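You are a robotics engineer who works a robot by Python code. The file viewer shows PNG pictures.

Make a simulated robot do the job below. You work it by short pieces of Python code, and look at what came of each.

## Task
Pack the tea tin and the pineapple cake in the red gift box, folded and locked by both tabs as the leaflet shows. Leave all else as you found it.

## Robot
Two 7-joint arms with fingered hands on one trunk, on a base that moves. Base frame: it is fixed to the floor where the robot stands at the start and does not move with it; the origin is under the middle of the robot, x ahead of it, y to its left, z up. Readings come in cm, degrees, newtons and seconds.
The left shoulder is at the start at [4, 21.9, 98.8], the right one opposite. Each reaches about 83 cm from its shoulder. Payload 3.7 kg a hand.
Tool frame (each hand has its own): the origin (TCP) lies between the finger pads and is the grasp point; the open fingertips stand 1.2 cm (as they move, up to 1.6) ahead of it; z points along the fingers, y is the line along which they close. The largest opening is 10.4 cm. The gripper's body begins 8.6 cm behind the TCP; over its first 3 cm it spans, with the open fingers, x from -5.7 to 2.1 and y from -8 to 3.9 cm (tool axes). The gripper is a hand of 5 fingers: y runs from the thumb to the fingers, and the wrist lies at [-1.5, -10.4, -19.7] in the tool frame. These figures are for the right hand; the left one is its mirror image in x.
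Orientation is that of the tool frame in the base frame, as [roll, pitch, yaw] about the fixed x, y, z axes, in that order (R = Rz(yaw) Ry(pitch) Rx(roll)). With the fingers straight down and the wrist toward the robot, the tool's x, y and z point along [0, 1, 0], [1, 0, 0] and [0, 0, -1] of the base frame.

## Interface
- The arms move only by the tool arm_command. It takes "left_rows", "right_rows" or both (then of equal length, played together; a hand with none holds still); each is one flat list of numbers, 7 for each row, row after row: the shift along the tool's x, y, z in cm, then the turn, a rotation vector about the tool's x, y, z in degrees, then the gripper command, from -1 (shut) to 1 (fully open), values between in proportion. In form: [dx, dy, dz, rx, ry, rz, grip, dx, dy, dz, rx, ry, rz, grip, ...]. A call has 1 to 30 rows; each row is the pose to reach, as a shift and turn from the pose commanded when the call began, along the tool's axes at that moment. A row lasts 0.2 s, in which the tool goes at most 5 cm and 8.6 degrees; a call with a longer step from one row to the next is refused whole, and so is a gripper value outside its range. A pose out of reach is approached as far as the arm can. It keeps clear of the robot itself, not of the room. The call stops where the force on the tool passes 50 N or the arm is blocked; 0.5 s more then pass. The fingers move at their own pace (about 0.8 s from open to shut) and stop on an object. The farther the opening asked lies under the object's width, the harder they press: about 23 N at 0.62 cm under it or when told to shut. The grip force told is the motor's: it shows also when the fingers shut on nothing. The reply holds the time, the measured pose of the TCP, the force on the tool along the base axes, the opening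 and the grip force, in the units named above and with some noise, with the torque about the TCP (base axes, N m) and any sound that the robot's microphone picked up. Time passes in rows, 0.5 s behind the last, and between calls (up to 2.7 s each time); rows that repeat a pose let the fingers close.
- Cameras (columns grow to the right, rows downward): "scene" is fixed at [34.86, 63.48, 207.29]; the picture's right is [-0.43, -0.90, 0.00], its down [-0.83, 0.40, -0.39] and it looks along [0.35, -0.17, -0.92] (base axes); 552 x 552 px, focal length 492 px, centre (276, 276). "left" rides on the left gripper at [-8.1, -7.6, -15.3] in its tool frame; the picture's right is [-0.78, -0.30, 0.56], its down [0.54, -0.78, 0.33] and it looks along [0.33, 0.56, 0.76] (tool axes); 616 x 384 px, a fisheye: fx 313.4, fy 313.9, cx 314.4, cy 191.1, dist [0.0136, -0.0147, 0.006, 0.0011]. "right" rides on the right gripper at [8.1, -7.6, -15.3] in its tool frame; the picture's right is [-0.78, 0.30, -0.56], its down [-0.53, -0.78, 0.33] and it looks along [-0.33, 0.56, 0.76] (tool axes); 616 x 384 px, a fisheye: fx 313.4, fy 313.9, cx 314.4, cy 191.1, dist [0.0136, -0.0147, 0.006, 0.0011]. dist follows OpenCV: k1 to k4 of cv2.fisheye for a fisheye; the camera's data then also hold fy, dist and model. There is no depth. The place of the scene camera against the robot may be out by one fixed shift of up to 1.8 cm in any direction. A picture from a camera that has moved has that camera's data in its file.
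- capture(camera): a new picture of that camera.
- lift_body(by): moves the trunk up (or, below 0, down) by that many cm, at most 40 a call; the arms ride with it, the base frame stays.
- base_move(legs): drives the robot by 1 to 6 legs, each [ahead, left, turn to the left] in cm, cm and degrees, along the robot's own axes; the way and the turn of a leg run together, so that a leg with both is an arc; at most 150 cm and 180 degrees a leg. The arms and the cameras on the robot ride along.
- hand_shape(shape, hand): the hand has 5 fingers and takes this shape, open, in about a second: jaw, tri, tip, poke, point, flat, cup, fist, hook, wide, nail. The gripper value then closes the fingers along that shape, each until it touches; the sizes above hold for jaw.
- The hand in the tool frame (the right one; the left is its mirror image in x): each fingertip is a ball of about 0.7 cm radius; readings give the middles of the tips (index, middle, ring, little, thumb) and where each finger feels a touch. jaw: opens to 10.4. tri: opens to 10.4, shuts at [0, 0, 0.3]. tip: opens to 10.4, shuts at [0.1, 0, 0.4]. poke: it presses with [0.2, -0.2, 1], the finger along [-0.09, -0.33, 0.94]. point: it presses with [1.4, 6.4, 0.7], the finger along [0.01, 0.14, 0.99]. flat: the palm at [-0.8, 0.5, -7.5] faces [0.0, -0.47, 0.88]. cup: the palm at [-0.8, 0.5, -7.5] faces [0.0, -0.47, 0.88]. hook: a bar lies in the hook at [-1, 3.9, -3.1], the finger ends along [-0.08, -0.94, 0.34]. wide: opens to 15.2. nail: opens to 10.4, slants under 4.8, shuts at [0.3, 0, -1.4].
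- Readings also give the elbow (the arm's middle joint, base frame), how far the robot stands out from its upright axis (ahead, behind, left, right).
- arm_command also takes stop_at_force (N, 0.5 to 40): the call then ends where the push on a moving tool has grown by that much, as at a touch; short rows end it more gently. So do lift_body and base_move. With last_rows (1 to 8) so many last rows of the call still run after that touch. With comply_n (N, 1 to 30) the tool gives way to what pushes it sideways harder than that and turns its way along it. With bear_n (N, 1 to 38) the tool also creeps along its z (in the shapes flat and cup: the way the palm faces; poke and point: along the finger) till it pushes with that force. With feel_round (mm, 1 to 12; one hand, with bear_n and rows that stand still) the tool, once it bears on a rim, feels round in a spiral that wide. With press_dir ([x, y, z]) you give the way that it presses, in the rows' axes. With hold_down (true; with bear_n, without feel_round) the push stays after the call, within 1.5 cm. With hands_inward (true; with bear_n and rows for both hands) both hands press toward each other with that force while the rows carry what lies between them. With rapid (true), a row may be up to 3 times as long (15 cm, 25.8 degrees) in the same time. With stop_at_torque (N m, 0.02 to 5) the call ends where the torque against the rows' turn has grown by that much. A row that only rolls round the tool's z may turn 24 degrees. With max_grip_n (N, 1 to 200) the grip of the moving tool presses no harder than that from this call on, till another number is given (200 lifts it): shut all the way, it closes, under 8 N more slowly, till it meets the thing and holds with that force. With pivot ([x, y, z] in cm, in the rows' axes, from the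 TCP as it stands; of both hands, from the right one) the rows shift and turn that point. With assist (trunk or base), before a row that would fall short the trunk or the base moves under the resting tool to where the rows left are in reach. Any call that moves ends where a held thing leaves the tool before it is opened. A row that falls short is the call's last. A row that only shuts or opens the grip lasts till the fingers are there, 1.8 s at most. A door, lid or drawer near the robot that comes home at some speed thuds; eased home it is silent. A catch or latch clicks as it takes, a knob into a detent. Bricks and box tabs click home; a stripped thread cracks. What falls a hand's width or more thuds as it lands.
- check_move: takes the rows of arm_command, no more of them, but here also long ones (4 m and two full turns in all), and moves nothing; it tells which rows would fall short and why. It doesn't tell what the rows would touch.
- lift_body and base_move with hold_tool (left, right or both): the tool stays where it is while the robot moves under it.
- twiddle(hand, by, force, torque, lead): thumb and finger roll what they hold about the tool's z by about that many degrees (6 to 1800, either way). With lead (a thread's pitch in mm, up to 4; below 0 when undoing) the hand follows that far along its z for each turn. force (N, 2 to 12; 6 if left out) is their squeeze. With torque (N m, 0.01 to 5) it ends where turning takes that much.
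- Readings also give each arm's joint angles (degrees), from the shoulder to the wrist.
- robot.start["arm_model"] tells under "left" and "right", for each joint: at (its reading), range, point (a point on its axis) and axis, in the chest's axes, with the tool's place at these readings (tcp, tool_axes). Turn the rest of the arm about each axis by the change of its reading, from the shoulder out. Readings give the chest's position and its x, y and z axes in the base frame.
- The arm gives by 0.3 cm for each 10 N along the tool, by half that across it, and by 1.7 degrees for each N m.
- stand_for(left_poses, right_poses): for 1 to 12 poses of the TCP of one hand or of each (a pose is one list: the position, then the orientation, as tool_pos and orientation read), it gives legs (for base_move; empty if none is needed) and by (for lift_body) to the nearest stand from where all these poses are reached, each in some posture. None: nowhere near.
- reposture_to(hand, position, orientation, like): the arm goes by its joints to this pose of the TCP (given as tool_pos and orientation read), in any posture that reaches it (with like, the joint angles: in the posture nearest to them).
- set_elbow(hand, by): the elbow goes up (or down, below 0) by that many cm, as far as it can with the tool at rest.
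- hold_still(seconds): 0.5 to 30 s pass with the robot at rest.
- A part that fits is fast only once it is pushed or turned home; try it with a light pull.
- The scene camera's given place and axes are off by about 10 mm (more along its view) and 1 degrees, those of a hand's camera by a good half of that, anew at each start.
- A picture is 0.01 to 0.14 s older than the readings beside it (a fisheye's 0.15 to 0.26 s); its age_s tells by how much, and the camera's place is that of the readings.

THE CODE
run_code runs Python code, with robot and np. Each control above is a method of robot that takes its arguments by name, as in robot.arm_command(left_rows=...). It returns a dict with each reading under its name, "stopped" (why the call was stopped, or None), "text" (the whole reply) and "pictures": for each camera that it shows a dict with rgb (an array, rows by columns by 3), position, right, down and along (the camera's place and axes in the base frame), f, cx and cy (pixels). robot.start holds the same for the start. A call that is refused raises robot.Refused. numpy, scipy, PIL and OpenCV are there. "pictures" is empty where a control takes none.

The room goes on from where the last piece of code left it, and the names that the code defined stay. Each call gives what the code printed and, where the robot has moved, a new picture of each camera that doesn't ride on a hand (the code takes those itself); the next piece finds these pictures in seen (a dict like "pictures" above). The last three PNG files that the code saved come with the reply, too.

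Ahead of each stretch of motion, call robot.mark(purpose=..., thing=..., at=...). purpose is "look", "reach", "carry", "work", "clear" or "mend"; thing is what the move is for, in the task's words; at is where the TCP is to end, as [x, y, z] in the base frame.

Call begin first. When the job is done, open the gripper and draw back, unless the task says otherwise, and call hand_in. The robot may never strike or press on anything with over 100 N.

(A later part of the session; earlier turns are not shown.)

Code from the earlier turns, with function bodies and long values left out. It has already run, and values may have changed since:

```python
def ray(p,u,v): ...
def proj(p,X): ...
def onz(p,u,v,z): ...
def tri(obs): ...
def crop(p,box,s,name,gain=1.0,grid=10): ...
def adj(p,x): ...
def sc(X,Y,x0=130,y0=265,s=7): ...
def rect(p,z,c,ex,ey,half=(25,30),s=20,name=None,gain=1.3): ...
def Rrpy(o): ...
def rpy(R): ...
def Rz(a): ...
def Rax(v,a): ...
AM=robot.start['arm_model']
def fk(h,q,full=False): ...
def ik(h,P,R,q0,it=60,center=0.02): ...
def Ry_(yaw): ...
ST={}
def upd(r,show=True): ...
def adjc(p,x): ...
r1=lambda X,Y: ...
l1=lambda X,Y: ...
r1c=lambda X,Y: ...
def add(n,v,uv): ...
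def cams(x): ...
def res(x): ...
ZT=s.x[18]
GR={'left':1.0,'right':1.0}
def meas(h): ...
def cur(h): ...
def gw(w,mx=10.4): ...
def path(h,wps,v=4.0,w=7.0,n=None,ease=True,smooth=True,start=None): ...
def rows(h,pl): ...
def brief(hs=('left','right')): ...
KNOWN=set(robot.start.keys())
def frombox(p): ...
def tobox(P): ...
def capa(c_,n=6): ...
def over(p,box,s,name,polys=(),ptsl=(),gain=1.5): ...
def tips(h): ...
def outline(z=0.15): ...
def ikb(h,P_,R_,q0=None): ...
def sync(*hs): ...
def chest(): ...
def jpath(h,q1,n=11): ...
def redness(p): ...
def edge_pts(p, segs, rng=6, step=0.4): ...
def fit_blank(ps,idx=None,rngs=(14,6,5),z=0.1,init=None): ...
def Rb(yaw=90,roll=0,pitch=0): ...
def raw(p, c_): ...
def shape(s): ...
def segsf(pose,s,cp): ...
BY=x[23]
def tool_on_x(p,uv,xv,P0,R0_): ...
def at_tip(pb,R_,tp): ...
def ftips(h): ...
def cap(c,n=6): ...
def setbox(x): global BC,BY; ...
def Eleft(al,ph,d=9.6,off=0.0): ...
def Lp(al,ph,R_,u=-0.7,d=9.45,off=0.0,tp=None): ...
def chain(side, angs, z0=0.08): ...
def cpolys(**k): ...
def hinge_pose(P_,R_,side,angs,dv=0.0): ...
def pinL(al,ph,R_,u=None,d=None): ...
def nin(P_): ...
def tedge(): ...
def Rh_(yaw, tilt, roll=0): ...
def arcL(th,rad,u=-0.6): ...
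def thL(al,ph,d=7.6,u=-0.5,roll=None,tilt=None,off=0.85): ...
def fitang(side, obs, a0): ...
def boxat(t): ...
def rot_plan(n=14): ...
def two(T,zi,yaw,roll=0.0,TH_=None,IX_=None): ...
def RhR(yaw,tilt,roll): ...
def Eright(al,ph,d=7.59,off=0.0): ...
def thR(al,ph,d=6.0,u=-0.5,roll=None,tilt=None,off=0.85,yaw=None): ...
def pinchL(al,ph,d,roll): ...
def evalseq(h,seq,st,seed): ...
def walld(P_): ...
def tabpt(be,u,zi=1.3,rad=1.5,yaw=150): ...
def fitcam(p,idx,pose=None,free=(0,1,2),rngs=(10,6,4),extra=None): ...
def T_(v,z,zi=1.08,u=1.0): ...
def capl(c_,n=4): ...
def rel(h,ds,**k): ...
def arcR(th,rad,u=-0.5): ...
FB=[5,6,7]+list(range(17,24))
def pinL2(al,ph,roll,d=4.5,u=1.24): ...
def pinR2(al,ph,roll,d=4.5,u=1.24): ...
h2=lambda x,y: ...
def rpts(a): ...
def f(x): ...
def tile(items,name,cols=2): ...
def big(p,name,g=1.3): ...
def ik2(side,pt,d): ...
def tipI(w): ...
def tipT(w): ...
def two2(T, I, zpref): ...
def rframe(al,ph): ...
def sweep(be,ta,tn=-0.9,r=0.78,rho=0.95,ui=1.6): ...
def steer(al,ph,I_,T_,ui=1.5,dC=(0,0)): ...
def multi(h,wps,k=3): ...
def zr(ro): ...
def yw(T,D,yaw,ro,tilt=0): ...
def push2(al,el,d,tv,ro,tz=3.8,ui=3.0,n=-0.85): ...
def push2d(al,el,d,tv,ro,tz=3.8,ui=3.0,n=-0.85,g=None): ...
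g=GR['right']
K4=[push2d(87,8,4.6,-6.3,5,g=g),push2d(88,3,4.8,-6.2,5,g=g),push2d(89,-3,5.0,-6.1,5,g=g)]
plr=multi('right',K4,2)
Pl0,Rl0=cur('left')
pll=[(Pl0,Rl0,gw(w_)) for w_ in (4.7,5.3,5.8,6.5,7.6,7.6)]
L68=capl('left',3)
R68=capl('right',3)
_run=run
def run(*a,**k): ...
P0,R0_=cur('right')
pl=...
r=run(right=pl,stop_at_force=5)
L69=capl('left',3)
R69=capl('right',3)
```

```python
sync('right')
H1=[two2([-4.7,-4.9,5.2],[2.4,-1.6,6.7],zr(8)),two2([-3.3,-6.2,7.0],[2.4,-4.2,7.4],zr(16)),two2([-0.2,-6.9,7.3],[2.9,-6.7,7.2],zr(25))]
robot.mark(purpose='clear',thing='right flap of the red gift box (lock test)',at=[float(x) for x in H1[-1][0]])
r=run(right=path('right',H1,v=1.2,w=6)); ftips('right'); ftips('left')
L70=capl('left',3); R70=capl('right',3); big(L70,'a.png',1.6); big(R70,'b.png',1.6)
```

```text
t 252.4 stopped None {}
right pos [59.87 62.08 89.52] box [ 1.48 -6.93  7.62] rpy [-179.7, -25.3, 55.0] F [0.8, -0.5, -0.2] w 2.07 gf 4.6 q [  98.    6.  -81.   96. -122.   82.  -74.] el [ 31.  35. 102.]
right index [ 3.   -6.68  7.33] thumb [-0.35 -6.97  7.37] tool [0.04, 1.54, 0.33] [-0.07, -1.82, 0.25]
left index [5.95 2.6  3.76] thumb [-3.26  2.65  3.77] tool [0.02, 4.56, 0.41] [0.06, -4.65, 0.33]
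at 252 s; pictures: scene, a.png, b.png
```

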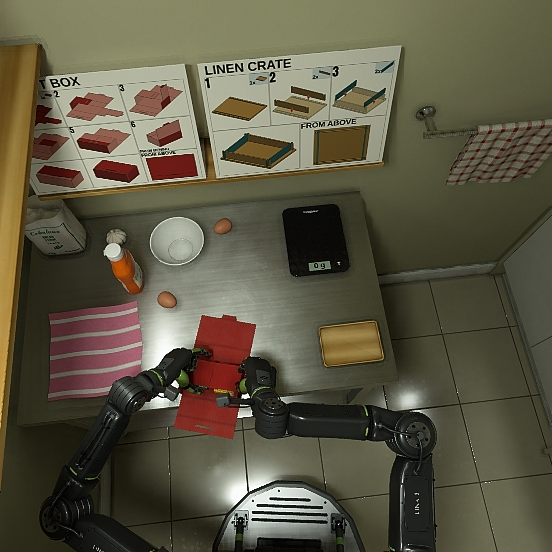

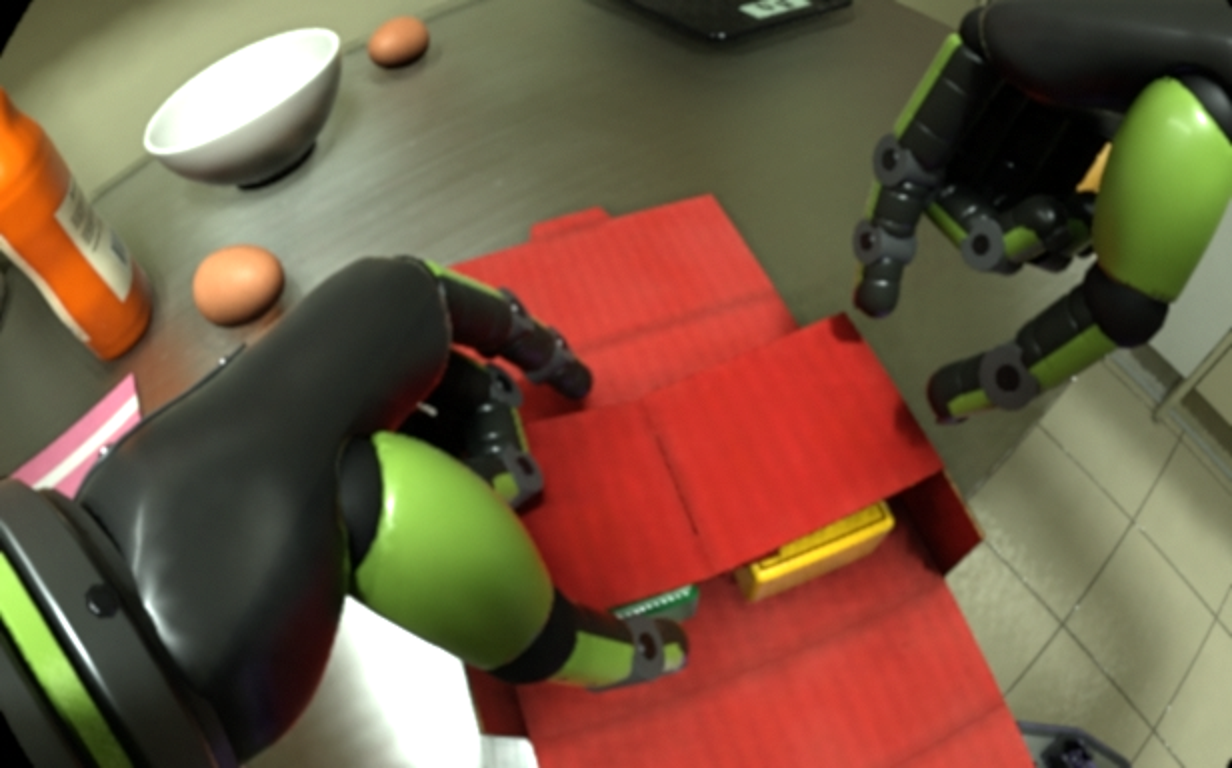

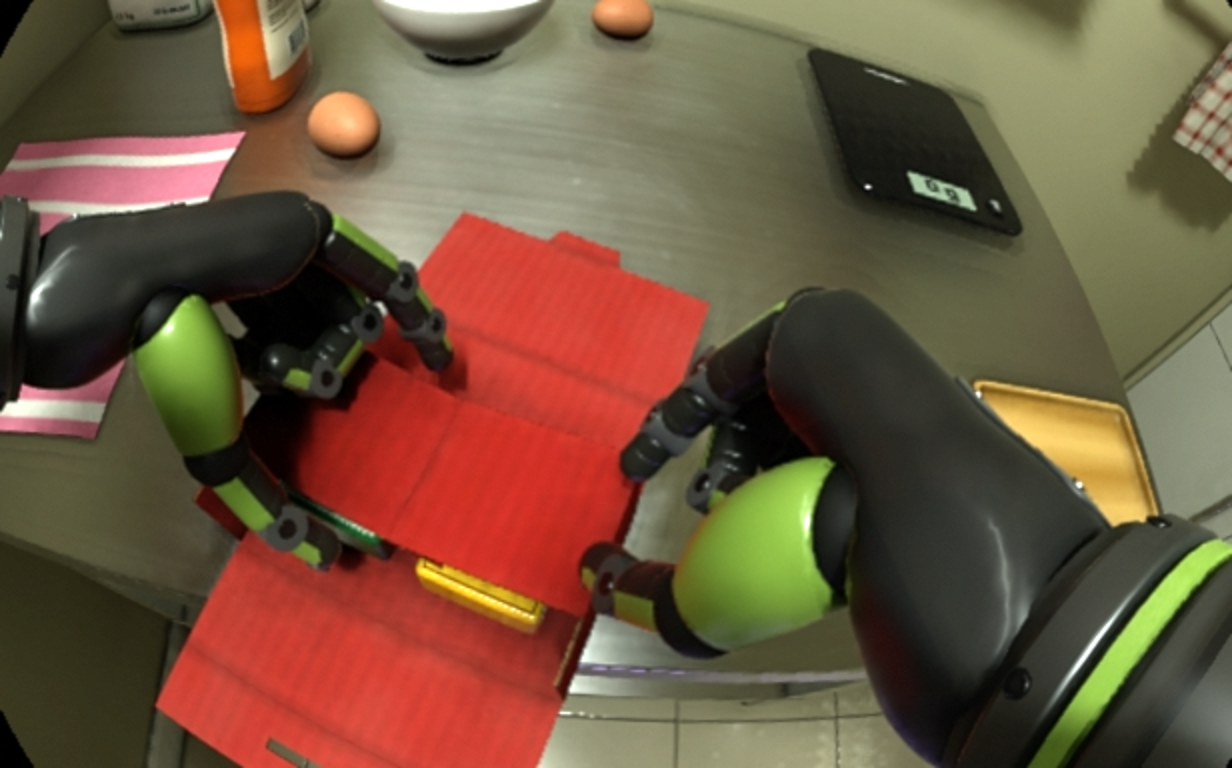

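```python
xr=fit_blank([R70],FB); xl=fit_blank([L70],FB); xb=fit_blank([L70,R70],FB); setbox(xb)
pp=[('R flap near',(712,575),(391,540)),('R flap far',(641,402),(459,400)),('R hinge near',(943,470),(586,614)),('R wall near',(984,538),(560,690))]
for nm,a,b in pp:
    X,e=tri([(L70,*h2(*a)),(R70,*h2(*b))]); print(nm,tobox(X),e)
aR=fitang('R',[(L70,1,1,h2(712,575)),(R70,1,1,h2(391,540)),(L70,1,2,h2(641,402)),(R70,1,2,h2(459,400)),(L70,1,0,h2(943,470)),(R70,1,0,h2(586,614)),(L70,0,1,h2(984,538)),(L70,1,3,h2(845,313))],[90,95]); print(Eright(*aR))
aL=fitang('L',[(R70,0,1,h2(196,501)),(L70,1,1,h2(779,553))],[88,98]); print(Eleft(*aL,7.7))
pol=cpolys(L=aL,R=list(aR)+[90],F=[0,0],B=[0,0,0])
over(L70,(210,90,530,384),3,'a.png',pol,gain=1.6); over(R70,(60,90,380,384),3,'b.png',pol,gain=1.6)
```

```text
fit [ 63.21  68.4  -36.31] n [91] med 0.35
fit [ 62.76  68.47 -36.18] n [78] med 0.27
fit [ 62.95  68.42 -36.11] n [78, 90] med 1.13
R flap near [-1.99  0.59  3.23] [0.13, 0.13]
R flap far [4.12 0.68 3.75] [0.21, 0.21]
R hinge near [-1.99 -6.98  4.54] [0.21, 0.21]
R wall near [-4.59 -7.08  4.47] [0.06, 0.06]
R angles [98.55 93.38] res [-0.9 -2.3 -0.2  1.6 -1.4 -2.8  2.9  3.  -2.1 -4.5 -2.2  1.3 -2.2 -3.5 -2.9 -3. ]
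[0.58 3.25]
L angles [ 88.02 104.36] res [ 0.4  1.3 -1.2 -1. ]
[0.2  3.01]
at 252 s; pictures: a.png, b.png
```

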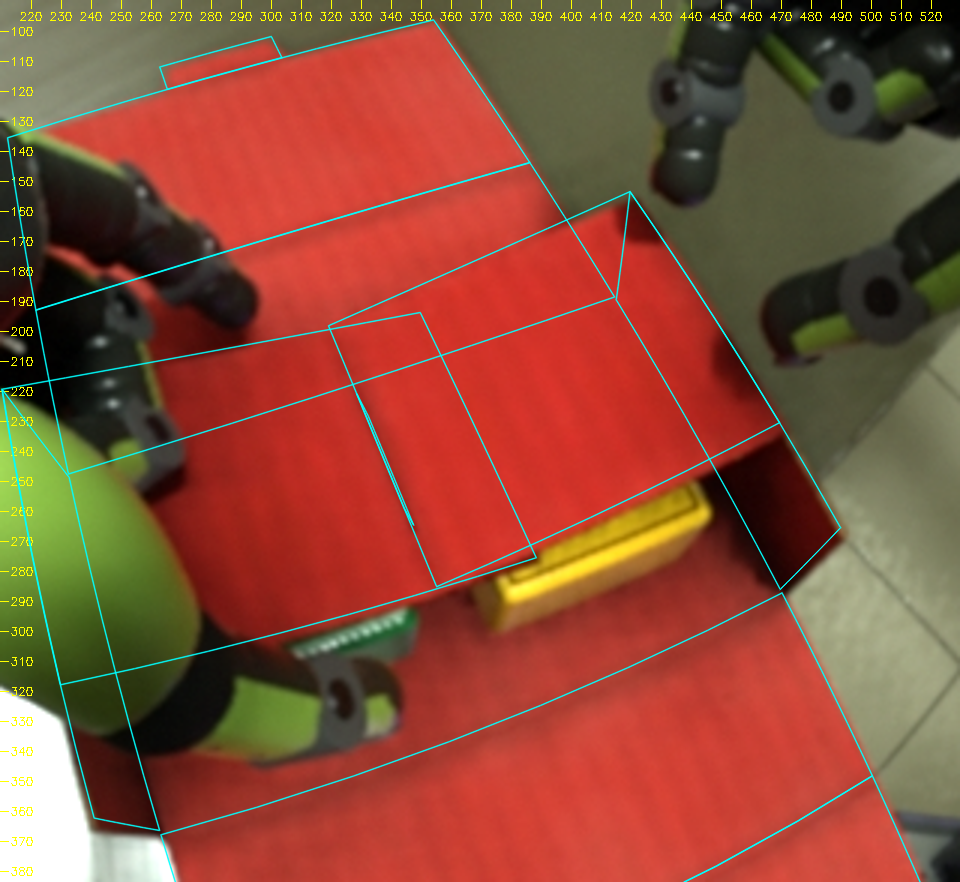

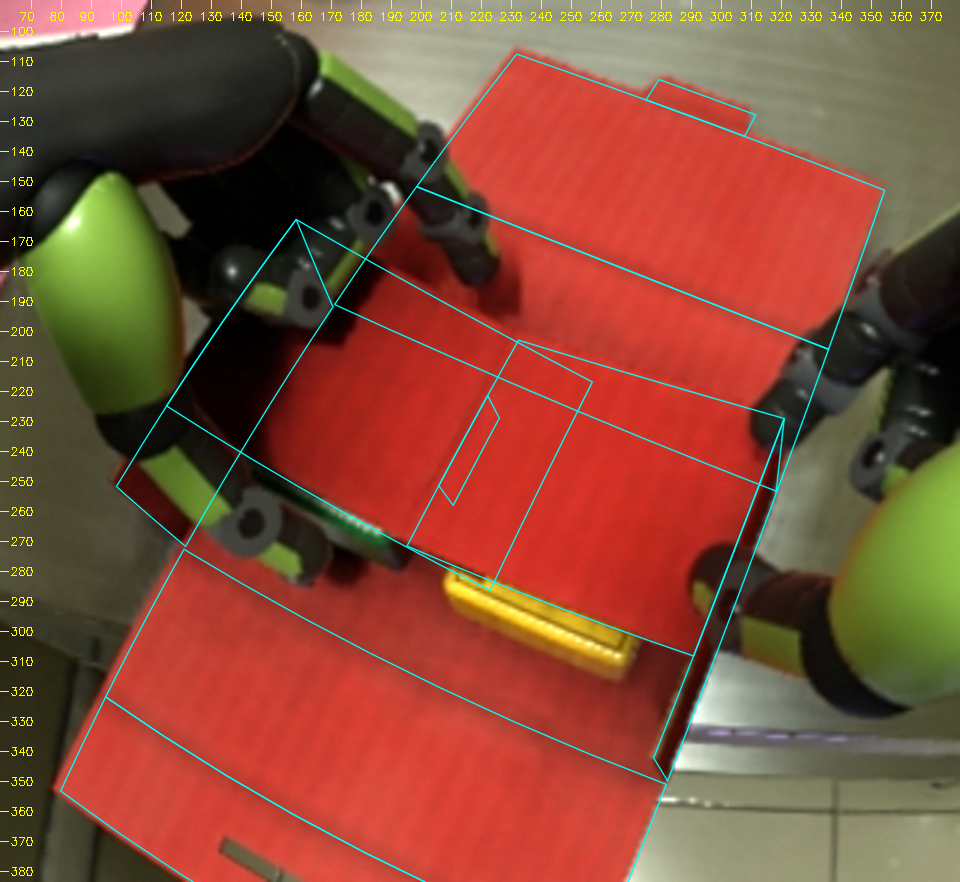

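```python
def LT(T,I,ro,v=4.0): return two2([T[0],v,T[1]],[I[0],v,I[1]],zr(ro))
E1=[LT((-3.9,6.3),(5.2,6.9),-30,3.1),LT((-9.5,5.6),(-1.8,8.3),-26),LT((-14.0,1.8),(-7.6,4.7),-22,4.2),LT((-14.1,-1.35),(-7.7,1.6),-22,4.2)]
E2=[LT((-12.0,-1.35),(-5.6,1.6),-22,4.2),LT((-11.65,1.45),(-5.25,4.35),-22,4.2),LT((-10.25,3.85),(-3.85,6.75),-22,4.2),LT((-8.04,4.33),(-0.9,7.3),-22,4.0),LT((-6.27,4.0),(2.8,7.0),-22,3.7),LT((-5.45,3.6),(5.55,6.0),-22,3.5),LT((-5.42,3.4),(5.8,3.4),-20,3.5)]
q=ST['left_joint angles']
for P_,R_,g in E1+E2:
    o=ikb('left',P_,R_,q); q=o[0]; print(tobox(P_),round((g+1)*5.2,2),o,'wall',walld(o[3]).round(),'cam',tobox(P_+R_@np.array([-8.1,-7.6,-15.3])).round())
print('nin thumb',nin(frombox([-12,4.2,0])),'Rcam',tobox(R70['position']))
HR=[two2([-0.5,-6.3,5.75],[2.7,-6.3,5.55],zr(27)),two2([-0.5,-6.7,5.75],[2.7,-6.7,5.55],zr(27))]
sync('left'); pll=path('left',E1,v=2.2,w=6); n=len(pll); print(n)
plr=path('right',HR[:1],n=n-3)+[(HR[0][0]+(HR[1][0]-HR[0][0])*t,HR[1][1],HR[1][2]) for t in (0.33,0.67,1)]
run(left=pll,right=plr,check=True)
```

```text
[0.63 3.26 6.91] 7.74 (array([ 62.,  68., -43., 108.,  90., -63.,  36.]), np.float64(0.0), 36, array([ 48., 110.,  93.])) wall 18.0 cam [-8.  4. 24.]
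[-5.75  4.14  7.25] 6.78 (array([ 47.,  95., -41., 128.,  92., -30.,  34.]), np.float64(0.0), 16, array([ 39., 118., 100.])) wall 13.0 cam [-19.   4.  21.]
[-10.93   4.32   3.55] 5.65 (array([ 50., 110., -60., 139.,  66.,  -9.,  51.]), np.float64(0.0), 5, array([ 33., 120., 104.])) wall 13.0 cam [-25.   3.  16.]
[-11.04   4.32   0.42] 5.67 (array([ 59., 107., -74., 139.,  47.,  -9.,  63.]), np.float64(0.0), 5, array([ 33., 120., 102.])) wall 13.0 cam [-25.   3.  13.]
[-8.94  4.32  0.42] 5.67 (array([ 54., 102., -69., 136.,  47., -11.,  64.]), np.float64(0.0), 8, array([ 36., 119., 101.])) wall 13.0 cam [-23.   3.  13.]
[-8.58  4.32  3.2 ] 5.65 (array([ 45., 104., -54., 136.,  62., -12.,  55.]), np.float64(0.0), 8, array([ 36., 119., 103.])) wall 13.0 cam [-23.   3.  16.]
[-7.18  4.32  5.6 ] 5.65 (array([ 40., 103., -43., 134.,  73., -16.,  47.]), np.float64(0.0), 10, array([ 37., 119., 103.])) wall 13.0 cam [-21.   3.  18.]
[-4.59  4.12  6.12] 6.35 (array([ 38.,  94., -35., 130.,  77., -28.,  44.]), np.float64(0.0), 14, array([ 40., 117.,  99.])) wall 14.0 cam [-18.   3.  19.]
[-1.83  3.82  5.81] 8.17 (array([ 41.,  80., -29., 123.,  77., -45.,  40.]), np.float64(0.0), 21, array([ 44., 115.,  94.])) wall 14.0 cam [-15.   2.  20.]
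[-0.02  3.62  5.12] 9.88 (array([ 50.,  71., -34., 117.,  78., -57.,  38.]), np.float64(0.0), 27, array([ 47., 111.,  92.])) wall 17.0 cam [-11.   2.  20.]
[0.2  3.6  3.74] 9.84 (array([ 66.,  66., -49., 110.,  82., -69.,  39.]), np.float64(0.0), 34, array([ 49., 109.,  93.])) wall 18.0 cam [-8.  1. 21.]
nin thumb -5.4055189125169205 Rcam [-6.44 -6.19 25.72]
10
CHECK 10 every row is in reach
left fingertips at the last pose, as now bent (base frame): [[59.9, 75.8, 84.0], [56.5, 81.9, 85.7], [57.2, 83.5, 85.6], [57.9, 84.8, 85.7], [53.2, 80.7, 80.1]]
right fingertips at the last pose, as now bent (base frame): [[61.2, 61.4, 87.6], [57.8, 60.0, 91.8], [56.5, 58.8, 91.8], [55.6, 57.8, 91.9], [58.5, 63.4, 87.8]]
at 252 s; pictures: scene
```

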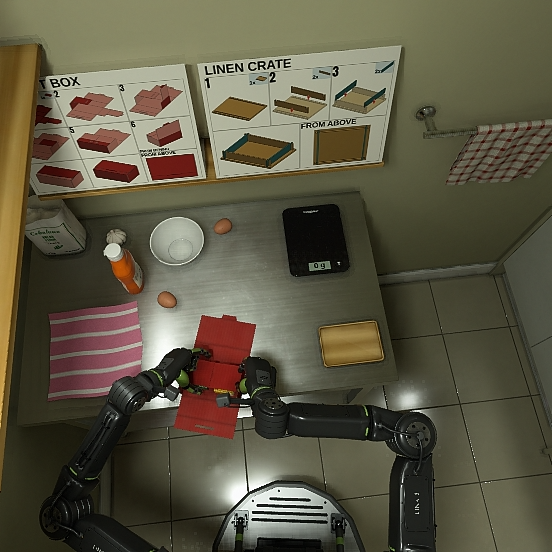

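```python
TI=[((-14.0,1.8),(-7.6,4.7)),((-14.1,-1.35),(-7.7,1.6)),((-12.0,-1.35),(-5.6,1.6)),((-10.25,3.85),(-3.85,6.75)),((-8.04,4.33),(-0.9,7.3)),((-5.45,3.6),(5.55,6.0)),((-5.42,3.4),(5.8,3.4))]
def TIv(T,I,v,ro,yaw=90):
    dv=(I[0]-T[0])*np.tan(np.radians(yaw-90)); return two2([T[0],v,T[1]],[I[0],v+dv,I[1]],zr(ro))
st=[10.4,72.5,-28.2,97.3]
for h,opts in (('left',[(4,-22,90),(4,-5,90),(4,-10,105),(3.5,0,110),(-3.5,-10,90),(-3.5,0,100)]),('right',[(-4,25,90),(-4,35,90),(-4,25,110),(-4,30,120)])):
    for v,ro,yaw in opts:
        seq=[TIv(T,I,v,ro,yaw)[:2] for T,I in TI]
        mm,ee,els,qs=evalseq(h,seq,st,ST[h+'_joint angles']); print(h,v,ro,yaw,'margin',mm,'err',ee,'wall',walld(els).min().round(),qs[1].round(),els[1].round())
for back_ in (8,14):
  s2=[10.4-back_*0.881,72.5+back_*0.473,-28.2,97.3]
  for v,ro,yaw in [(4,-22,90),(4,-10,100)]:
    mm,ee,els,qs=evalseq('left',[TIv(T,I,v,ro,yaw)[:2] for T,I in TI],s2,ST['left_joint angles']); print('back',back_,v,ro,yaw,mm,ee,walld(els).min().round())
# lid end poses (box shifted +3.5)
for h in ('left','right'):
  for ro in (0,20):
    seq=[two2([u-4.5,0,z+dz],[u,0,z],zr(ro if h=='right' else -ro))[:2] for u,z,dz in [(23.5,2,2),(21.5,1.2,0),(17,9,0),(10,13,-1),(4,7,1)]]
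    mm,ee,els,qs=evalseq(h,seq,st,ST[h+'_joint angles']); print('lid',h,ro,mm,ee,walld(els).min().round(),qs[0].round())
```

```text
left 4 -22 90 margin 4 err 0.0 wall 13.0 [ 60. 107. -76. 139.  48. -10.  62.] [ 33. 120. 101.]
left 4 -5 90 margin 0 err 6.2 wall 13.0 [ 49. 104. -60. 144.  24. -37.  80.] [ 36. 119. 102.]
left 4 -10 105 margin 0 err 9.8 wall 13.0 [ 47. 101. -58. 144.  20. -52.  94.] [ 37. 119. 101.]
left 3.5 0 110 margin 0 err 11.5 wall 15.0 [ 51.  83. -56. 144.  24. -87.  85.] [ 43. 115.  95.]
left -3.5 -10 90 margin 0 err 12.9 wall 14.0 [ 40.  91. -49. 144.  22. -51.  85.] [ 40. 117.  98.]
left -3.5 0 100 margin 0 err 14.7 wall 18.0 [ 63.  70. -69. 144.  20. -95.  85.] [ 48. 110.  92.]
right -4 25 90 margin 3 err 0.0 wall 80.0 [ 118.  -20. -112.  115. -136.   90.  -21.] [ 32.  50. 111.]
right -4 35 90 margin 6 err 0.0 wall 82.0 [ 116.  -17. -116.  120. -148.   89.  -11.] [ 32.  48. 110.]
right -4 25 110 margin 12 err 0.0 wall 87.0 [ 110.   -7. -110.  118. -151.   76.  -41.] [ 32.  42. 107.]
right -4 30 120 margin 7 err 0.0 wall 92.0 [  95.    3. -101.  118. -157.   67.  -61.] [ 31.  36. 100.]
back 8 4 -22 90 18 0.0 12.0
back 8 4 -10 100 7 0.0 13.0
back 14 4 -22 90 30 0.0 13.0
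back 14 4 -10 100 19 0.0 14.0
lid left 0 0 115.5 51.0 [ 98.   0. -67.   5.  68. -84.  -4.]
lid left 20 0 109.1 48.0 [ 97.   6. -59.   2.  77. -84.   0.]
lid right 0 0 21.8 78.0 [  98.  -23.  -84.    2. -104.   81. -138.]
lid right 20 0 77.2 75.0 [  95.  -23.  -77.    2.  -99.   70. -131.]
at 252 s; pictures: none, as the robot has not moved
```

```python
for du in (3.5,0):
 for ro in (0,-20,-35):
  for yaw in (90,70):
    seq=[]
    for u,z,tl in [(19.5,2,0),(17,1.2,0),(14,9,0),(7,13,5),(1,7,0)]:
        R_=Rh_(yaw,tl,ro); seq.append((at_tip([u+du,0,z],R_,tipI(3.5)),R_))
    mm,ee,els,qs=evalseq('left',seq[::-1],st,ST['left_joint angles']); print('lid',du,ro,yaw,mm,ee,walld(els).min().round(),qs[-1].round(),qs[0].round())
print(AM['left']['range'])
for v,ro,yaw in [(-4,25,105),(-4,25,110),(-4,15,110),(-3.5,20,100)]:
    seq=[TIv(T,I,v,ro,yaw)[:2] for T,I in TI[:5]]
    for T,I,y2 in [((-5.45,3.6),(5.55,6.0),97),((-5.42,3.4),(5.8,3.4),90),((-1.9,3.4),(9.1,3.4),90),((-2.4,3.2),(8.2,5.5),90),((-1.9,3.3),(-0.3,5.9),110),((-1.9,3.3),(-0.3,5.9),125)]: seq.append(TIv(T,I,v,ro,y2)[:2])
    mm,ee,els,qs=evalseq('right',seq,st,ST['right_joint angles']); print(v,ro,yaw,mm,ee); print(qs.round()[[1,5,6,8,9,10]])
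```

```text
lid 3.5 0 90 30 0.0 24.0 [ 90.  27. -76.  60.  68. -68.  25.] [ 91.  54. -69. 111.  71. -85.  47.]
lid 3.5 0 70 35 0.0 23.0 [ 88.  26. -68.  50.  79. -68.  -7.] [ 84.  55. -60. 105.  81. -80.  20.]
lid 3.5 -20 90 37 0.0 21.0 [ 83.  30. -63.  55.  80. -65.  18.] [ 77.  59. -54. 107.  82. -75.  44.]
lid 3.5 -20 70 41 0.0 21.0 [ 80.  26. -51.  43.  87. -69. -14.] [ 69.  59. -46. 101.  93. -71.  16.]
lid 3.5 -35 90 40 0.0 20.0 [ 77.  30. -49.  49.  86. -66.  13.] [ 65.  62. -44. 104.  91. -67.  41.]
lid 3.5 -35 70 32 0.0 20.0 [ 76.  24. -36.  34.  91. -72. -21.] [ 57.  60. -35.  98. 103. -65.  11.]
lid 0 0 90 26 0.0 22.0 [ 90.  34. -78.  73.  68. -70.  32.] [ 91.  58. -68. 118.  73. -87.  50.]
lid 0 0 70 31 0.0 21.0 [ 87.  34. -70.  65.  79. -68.   1.] [ 83.  60. -58. 113.  82. -81.  23.]
lid 0 -20 90 29 0.0 19.0 [ 82.  38. -64.  68.  80. -65.  26.] [ 75.  65. -52. 115.  83. -75.  47.]
lid 0 -20 70 35 0.0 19.0 [ 76.  35. -53.  59.  88. -68.  -6.] [ 66.  65. -43. 109.  95. -70.  18.]
lid 0 -35 90 32 0.0 18.0 [ 73.  37. -51.  64.  87. -65.  20.] [ 62.  68. -41. 112.  94. -65.  43.]
lid 0 -35 70 39 0.0 18.0 [ 69.  32. -37.  53.  93. -70. -11.] [ 52.  67. -33. 105. 106. -62.  12.]
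[[-66.0, 170.0], [-23.0, 147.0], [-147.0, 147.0], [2.0, 144.0], [-164.0, 164.0], [-115.0, 115.0], [-172.0, 172.0]]
-4 25 105 0 12.5
[[ 113.  -10. -111.  118. -148.   80.  -34.]
 [ 111.    0. -102.   99. -129.   66.  -58.]
 [ 109.   -0. -100.   93. -116.   68.  -61.]
 [ 110.   -1. -104.   95. -128.   69.  -55.]
 [ 130.  -23. -147.  113. -164.   89.   12.]
 [ 135.  -23. -147.  115. -164.   81.   19.]]
-4 25 110 0 12.5
[[ 110.   -7. -110.  118. -151.   76.  -41.]
 [ 110.    0. -102.   99. -129.   67.  -59.]
 [ 109.   -0. -100.   93. -116.   68.  -61.]
 [ 110.   -1. -104.   95. -128.   69.  -55.]
 [ 130.  -23. -147.  113. -164.   89.   12.]
 [ 135.  -23. -147.  115. -164.   81.   19.]]
-4 15 110 0 11.2
[[ 114.  -13. -109.  114. -140.   80.  -46.]
 [ 114.   -6. -102.   93. -121.   72.  -66.]
 [ 111.   -6. -100.   85. -108.   74.  -70.]
 [ 113.   -7. -104.   88. -120.   74.  -64.]
 [ 129.  -23. -141.  112. -164.   88.   -6.]
 [ 136.  -23. -147.  115. -164.   79.    7.]]
-3.5 20 100 0 12.2
[[ 116.  -17. -110.  114. -139.   85.  -34.]
 [ 113.   -4. -103.   95. -124.   69.  -62.]
 [ 110.   -4. -100.   88. -112.   71.  -66.]
 [ 112.   -5. -104.   90. -124.   71.  -60.]
 [ 130.  -23. -146.  112. -164.   88.    4.]
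 [ 135.  -23. -147.  114. -164.   79.   13.]]
at 252 s; pictures: none, as the robot has not moved
```

```python
E1=[TIv((-8.0,6.2),(-2.4,8.2),-5.8,25,100),TIv((-14.0,1.8),(-7.7,4.7),-4.6,25,108),TIv((-14.1,-1.35),(-7.8,1.6),-4.6,25,108)]
HL=[two2([-3.2,3.3,6.4],[5.6,3.3,6.4],zr(-31)),two2([-0.9,6.3,6.9],[3.4,6.3,6.8],zr(-27)),two2([-0.2,6.9,5.6],[3.0,6.9,5.45],zr(-27)),two2([-0.2,6.5,5.55],[3.0,6.5,5.4],zr(-27))]
sync('left'); plr=path('right',E1,v=2.0,w=5); n=len(plr); print(n)
pll=path('left',HL[:3],n=n-1); pll+=[(HL[2][0]+(HL[3][0]-HL[2][0])*t,HL[3][1],HL[3][2]) for t in (0.4,0.8,1)]
c=run(left=pll,right=plr,check=True); print(ikb('left',*HL[2][:2]))
if c['text'].startswith('every row'):
    robot.mark(purpose='reach',thing='front wall and lip of the red gift box',at=[float(x) for x in E1[-1][0]])
    r=run(left=pll,right=plr); ftips('right'); ftips('left')
    L71=capl('left',3); R71=capl('right',3); big(L71,'a.png',1.5); big(R71,'b.png',1.5)
```

```text
11
CHECK 13 every row is in reach
left fingertips at the last pose, as now bent (base frame): [[71.6, 70.2, 87.4], [69.3, 75.6, 91.5], [70.1, 77.3, 91.5], [70.8, 78.5, 91.6], [64.1, 75.5, 87.5]]
right fingertips at the last pose, as now bent (base frame): [[53.4, 71.5, 82.9], [49.0, 69.8, 85.9], [48.2, 68.2, 85.8], [47.6, 67.1, 86.0], [50.4, 72.4, 81.6]]
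(array([ 67.,  67., -47., 100.,  92., -69.,  31.]), np.float64(0.0), 44, array([ 49., 109.,  94.]))
t 255.5 stopped None {}
left pos [67.99 72.97 87.71] box [1.39 6.65 5.81] rpy [-179.5, 27.1, 55.4] F [0.4, -0.4, 0.6] w 1.95 gf 0.1 q [ 64.  65. -42. 101.  90. -72.  32.] el [ 49. 108.  92.]
right pos [51.91 71.87 82.46] box [-10.95  -3.72   0.56] rpy [153.4, -22.4, 82.4] F [-0.2, 0.2, -0.4] w 5.72 gf 0.1 q [  90.   -1.  -97.  120. -159.   88.  -60.] el [33. 39. 97.]
right index [-7.77 -2.56  1.77] thumb [-14.08  -4.54  -1.2 ] tool [0.0, 3.58, 0.33] [0.04, -3.67, 0.31]
left index [2.67 6.49 5.65] thumb [-0.1   6.47  5.67] tool [-0.1, 1.28, 0.22] [-0.06, -1.49, 0.2]
at 255 s; pictures: scene, a.png, b.png
```

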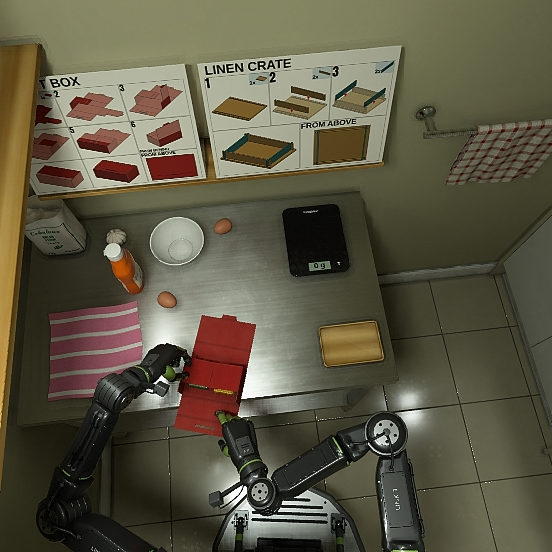

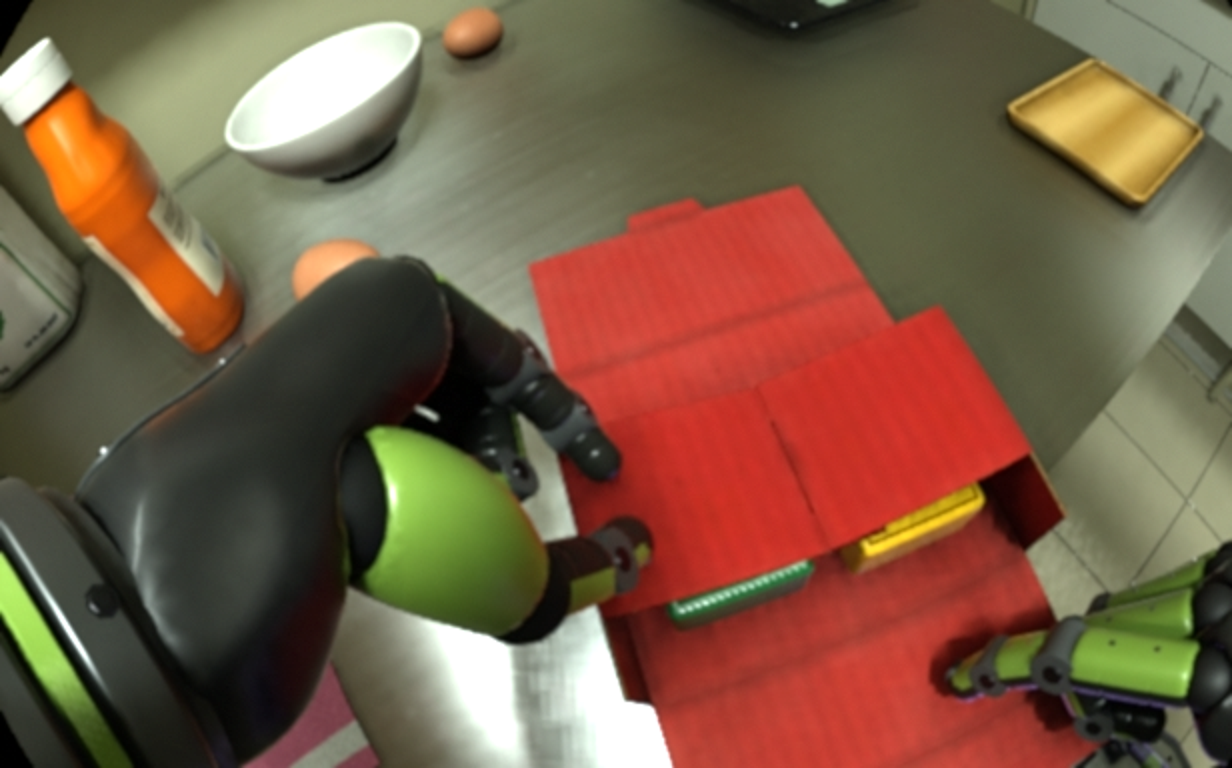

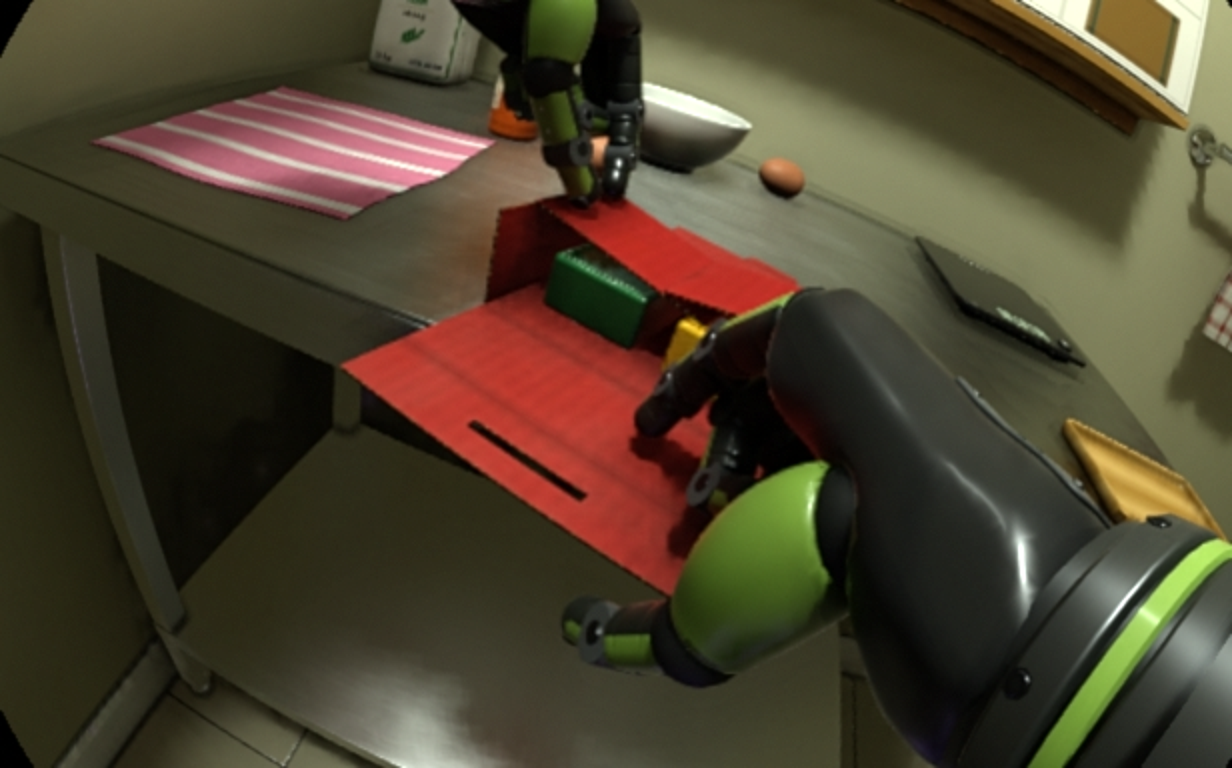

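```python
xb=fit_blank([L71],FB); print(tobox(onz(R71,*h2(341,367),ZT+0.1)))
E2=[TIv((-12.1,-1.35),(-5.8,1.6),-4.6,25,108),TIv((-11.65,1.45),(-5.35,4.35),-4.5,25,107),TIv((-10.25,3.85),(-3.9,6.75),-4.4,24,105),TIv((-8.04,4.33),(-0.9,7.3),-4.1,22,101),TIv((-6.27,4.1),(2.8,7.0),-3.8,20,96),TIv((-5.5,3.8),(5.5,6.2),-3.6,18,92)]
Pl0,Rl0=cur('left'); pll=[(Pl0+Rz(BY)@np.array(d),Rl0,GR['left']) for d in ([0,0.2,-0.25],[0,0.2,-0.5],[0,0,-0.5],[0,-0.2,-0.55])]
plr=path('right',E2,v=1.2,w=5); print(len(plr))
c=run(left=pll,right=plr,check=True)
if c['text'].startswith('every row'):
    robot.mark(purpose='work',thing='front wall and lip of the red gift box',at=[float(x) for x in E2[-1][0]])
    r=run(left=pll,right=plr); ftips('right'); ftips('left')
    L72=capl('left',3); R72=capl('right',3); big(L72,'a.png',1.5); big(R72,'b.png',1.5)
```

```text
fit [ 62.95  68.49 -36.34] n [86] med 0.25
[-12.74   7.63   0.1 ]
14
CHECK 14 every row is in reach
left fingertips at the last pose, as now bent (base frame): [[68.8, 71.9, 87.0], [69.3, 75.7, 91.4], [70.2, 77.2, 91.4], [70.8, 78.3, 91.4], [66.5, 73.6, 87.0]]
right fingertips at the last pose, as now bent (base frame): [[63.9, 63.6, 87.8], [58.4, 64.4, 91.4], [57.1, 63.1, 91.6], [56.2, 62.2, 91.8], [57.9, 67.6, 86.3]]
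t 258.8 stopped None {}
left pos [67.96 72.92 87.67] box [1.39 6.59 5.77] rpy [-179.9, 27.2, 55.3] F [-0.6, 1.2, 7.9] w 2.18 gf 2.8 q [ 64.  66. -42. 101.  90. -71.  32.] el [ 49. 108.  92.]
    left_touch [None, None, None, None, [0.52, -1.77, 1.13]]
right pos [60.7  65.4  87.27] box [-0.04 -3.76  5.37] rpy [166.7, -18.2, 60.0] F [-0.1, 0.6, -0.7] w 9.06 gf 0.1 q [  98.   -4.  -87.   94. -134.   88.  -71.] el [ 33.  40. 102.]
    right_touch [None, None, None, None, [0.04, -4.04, -4.06]]
right index [ 5.32 -3.47  6.35] thumb [-6.06 -3.82  4.03] tool [0.04, 5.45, 0.24] [0.14, -6.17, 0.04]
  touch [None, None, None, None, array([-4.78, -5.18,  8.25])]
left index [2.71 6.58 5.54] thumb [-0.25  6.42  5.68] tool [0.07, 1.32, 0.22] [-0.07, -1.65, 0.14]
  touch [None, None, None, None, array([-0.38,  6.49,  4.53])]
at 262 s; pictures: scene, a.png, b.png
```

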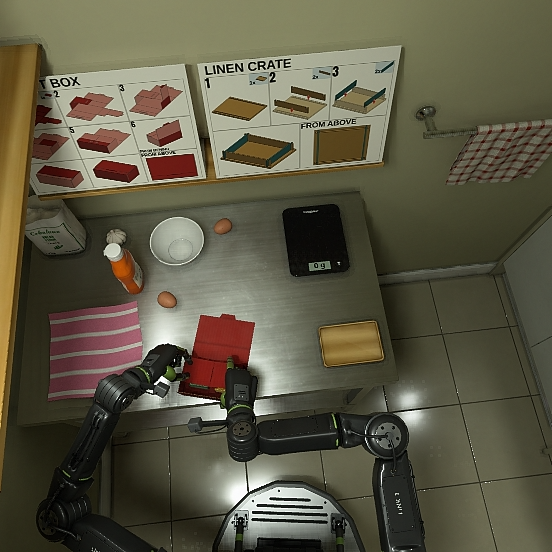

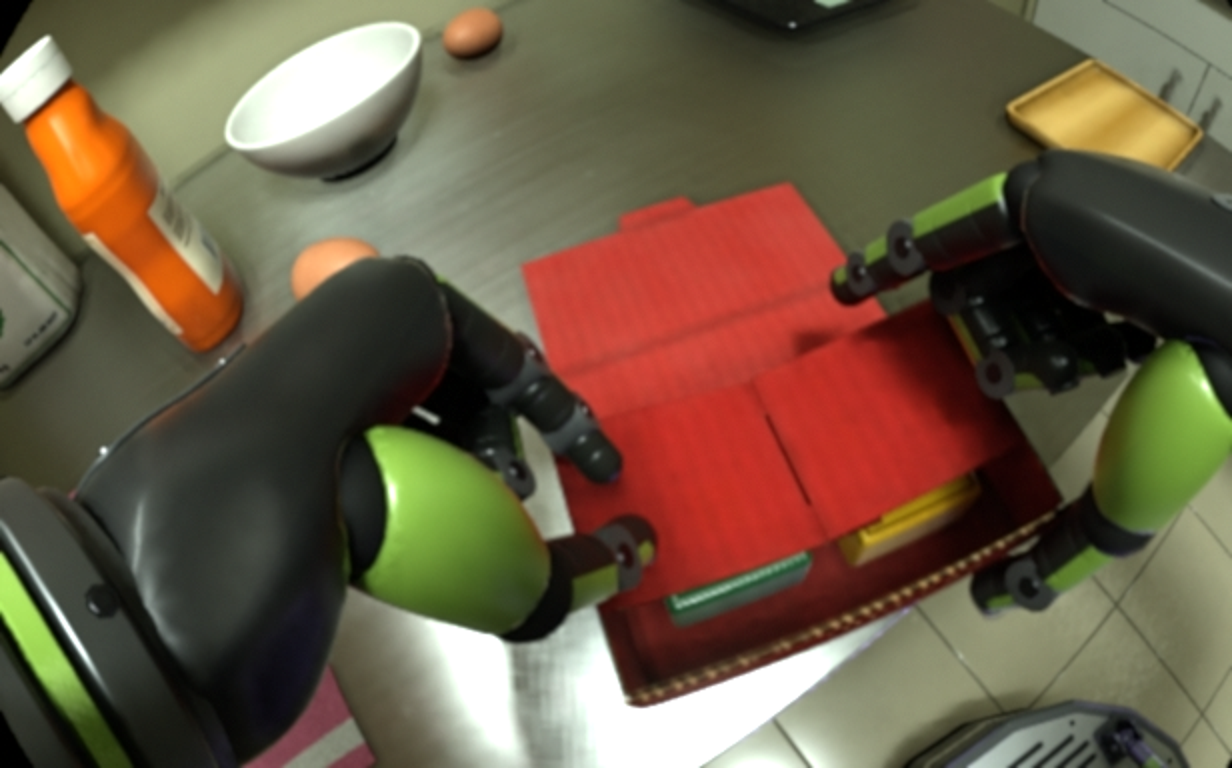

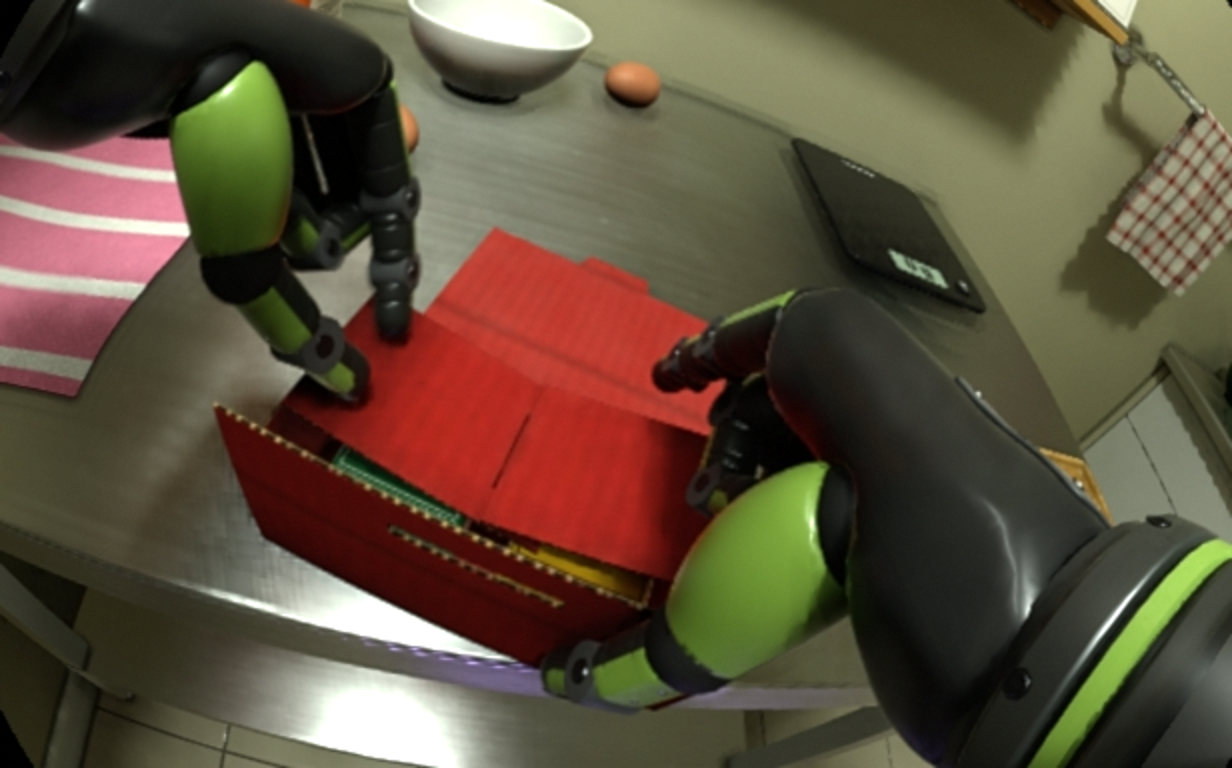

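```python
xb=fit_blank([L72],[17,18,19,20,21,22,23]); 
for nm,a,b in [('R flap far',(751,381),(541,385)),('R flap near',(832,540),(478,521)),('lip top left',(634,697),(218,406))]:
    X,e=tri([(L72,*h2(*a)),(R72,*h2(*b))]); print(nm,tobox(X),e)
Rg=Rh_(90,0,17); Pg=frombox([0.3,-3.65,3.95])
robot.mark(purpose='reach',thing='red gift box (front wall and back edge)',at=[float(x) for x in Pg])
pl=path('right',[(frombox([0.35,-3.7,4.9]),Rh_(91,6,17),1.0),(Pg,Rg,1.0)],v=0.7,w=3.5,ease=False)+[(frombox([0.15,-3.65,3.9]),Rg,gw(8.0))]*2
r=run(right=pl,max_grip_n=5); ftips('right')
L73=capl('left',3); R73=capl('right',3); big(L73,'a.png',1.5); big(R73,'b.png',1.5)
```

```text
fit [ 62.84  68.15 -34.42] n [69] med 0.12
R flap far [3.88 0.77 4.28] [0.0, 0.0]
R flap near [-2.22  0.5   4.17] [0.01, 0.01]
lip top left [-5.18  7.08  8.42] [0.01, 0.01]
t 264.5 stopped None {}
right pos [60.82 65.31 86.  ] box [ 0.11 -3.77  4.1 ] rpy [-179.7, -17.1, 53.8] F [-0.8, 1.9, 3.7] w 9.02 gf 5.0 q [  99.   -4.  -87.   86. -121.   84.  -74.] el [ 33.  41. 103.]
    right_touch [[0.08, 4.81, -0.39], None, None, None, [0.17, -4.28, -0.07]]
right index [ 5.56 -3.66  3.86] thumb [-4.73 -3.59  3.86] tool [0.04, 5.45, 0.24] [0.09, -4.84, 0.31]
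  touch [array([ 4.92, -3.8 ,  4.47]), None, None, None, array([-4.17, -3.62,  4.24])]
at 264 s; pictures: scene, a.png, b.png
```

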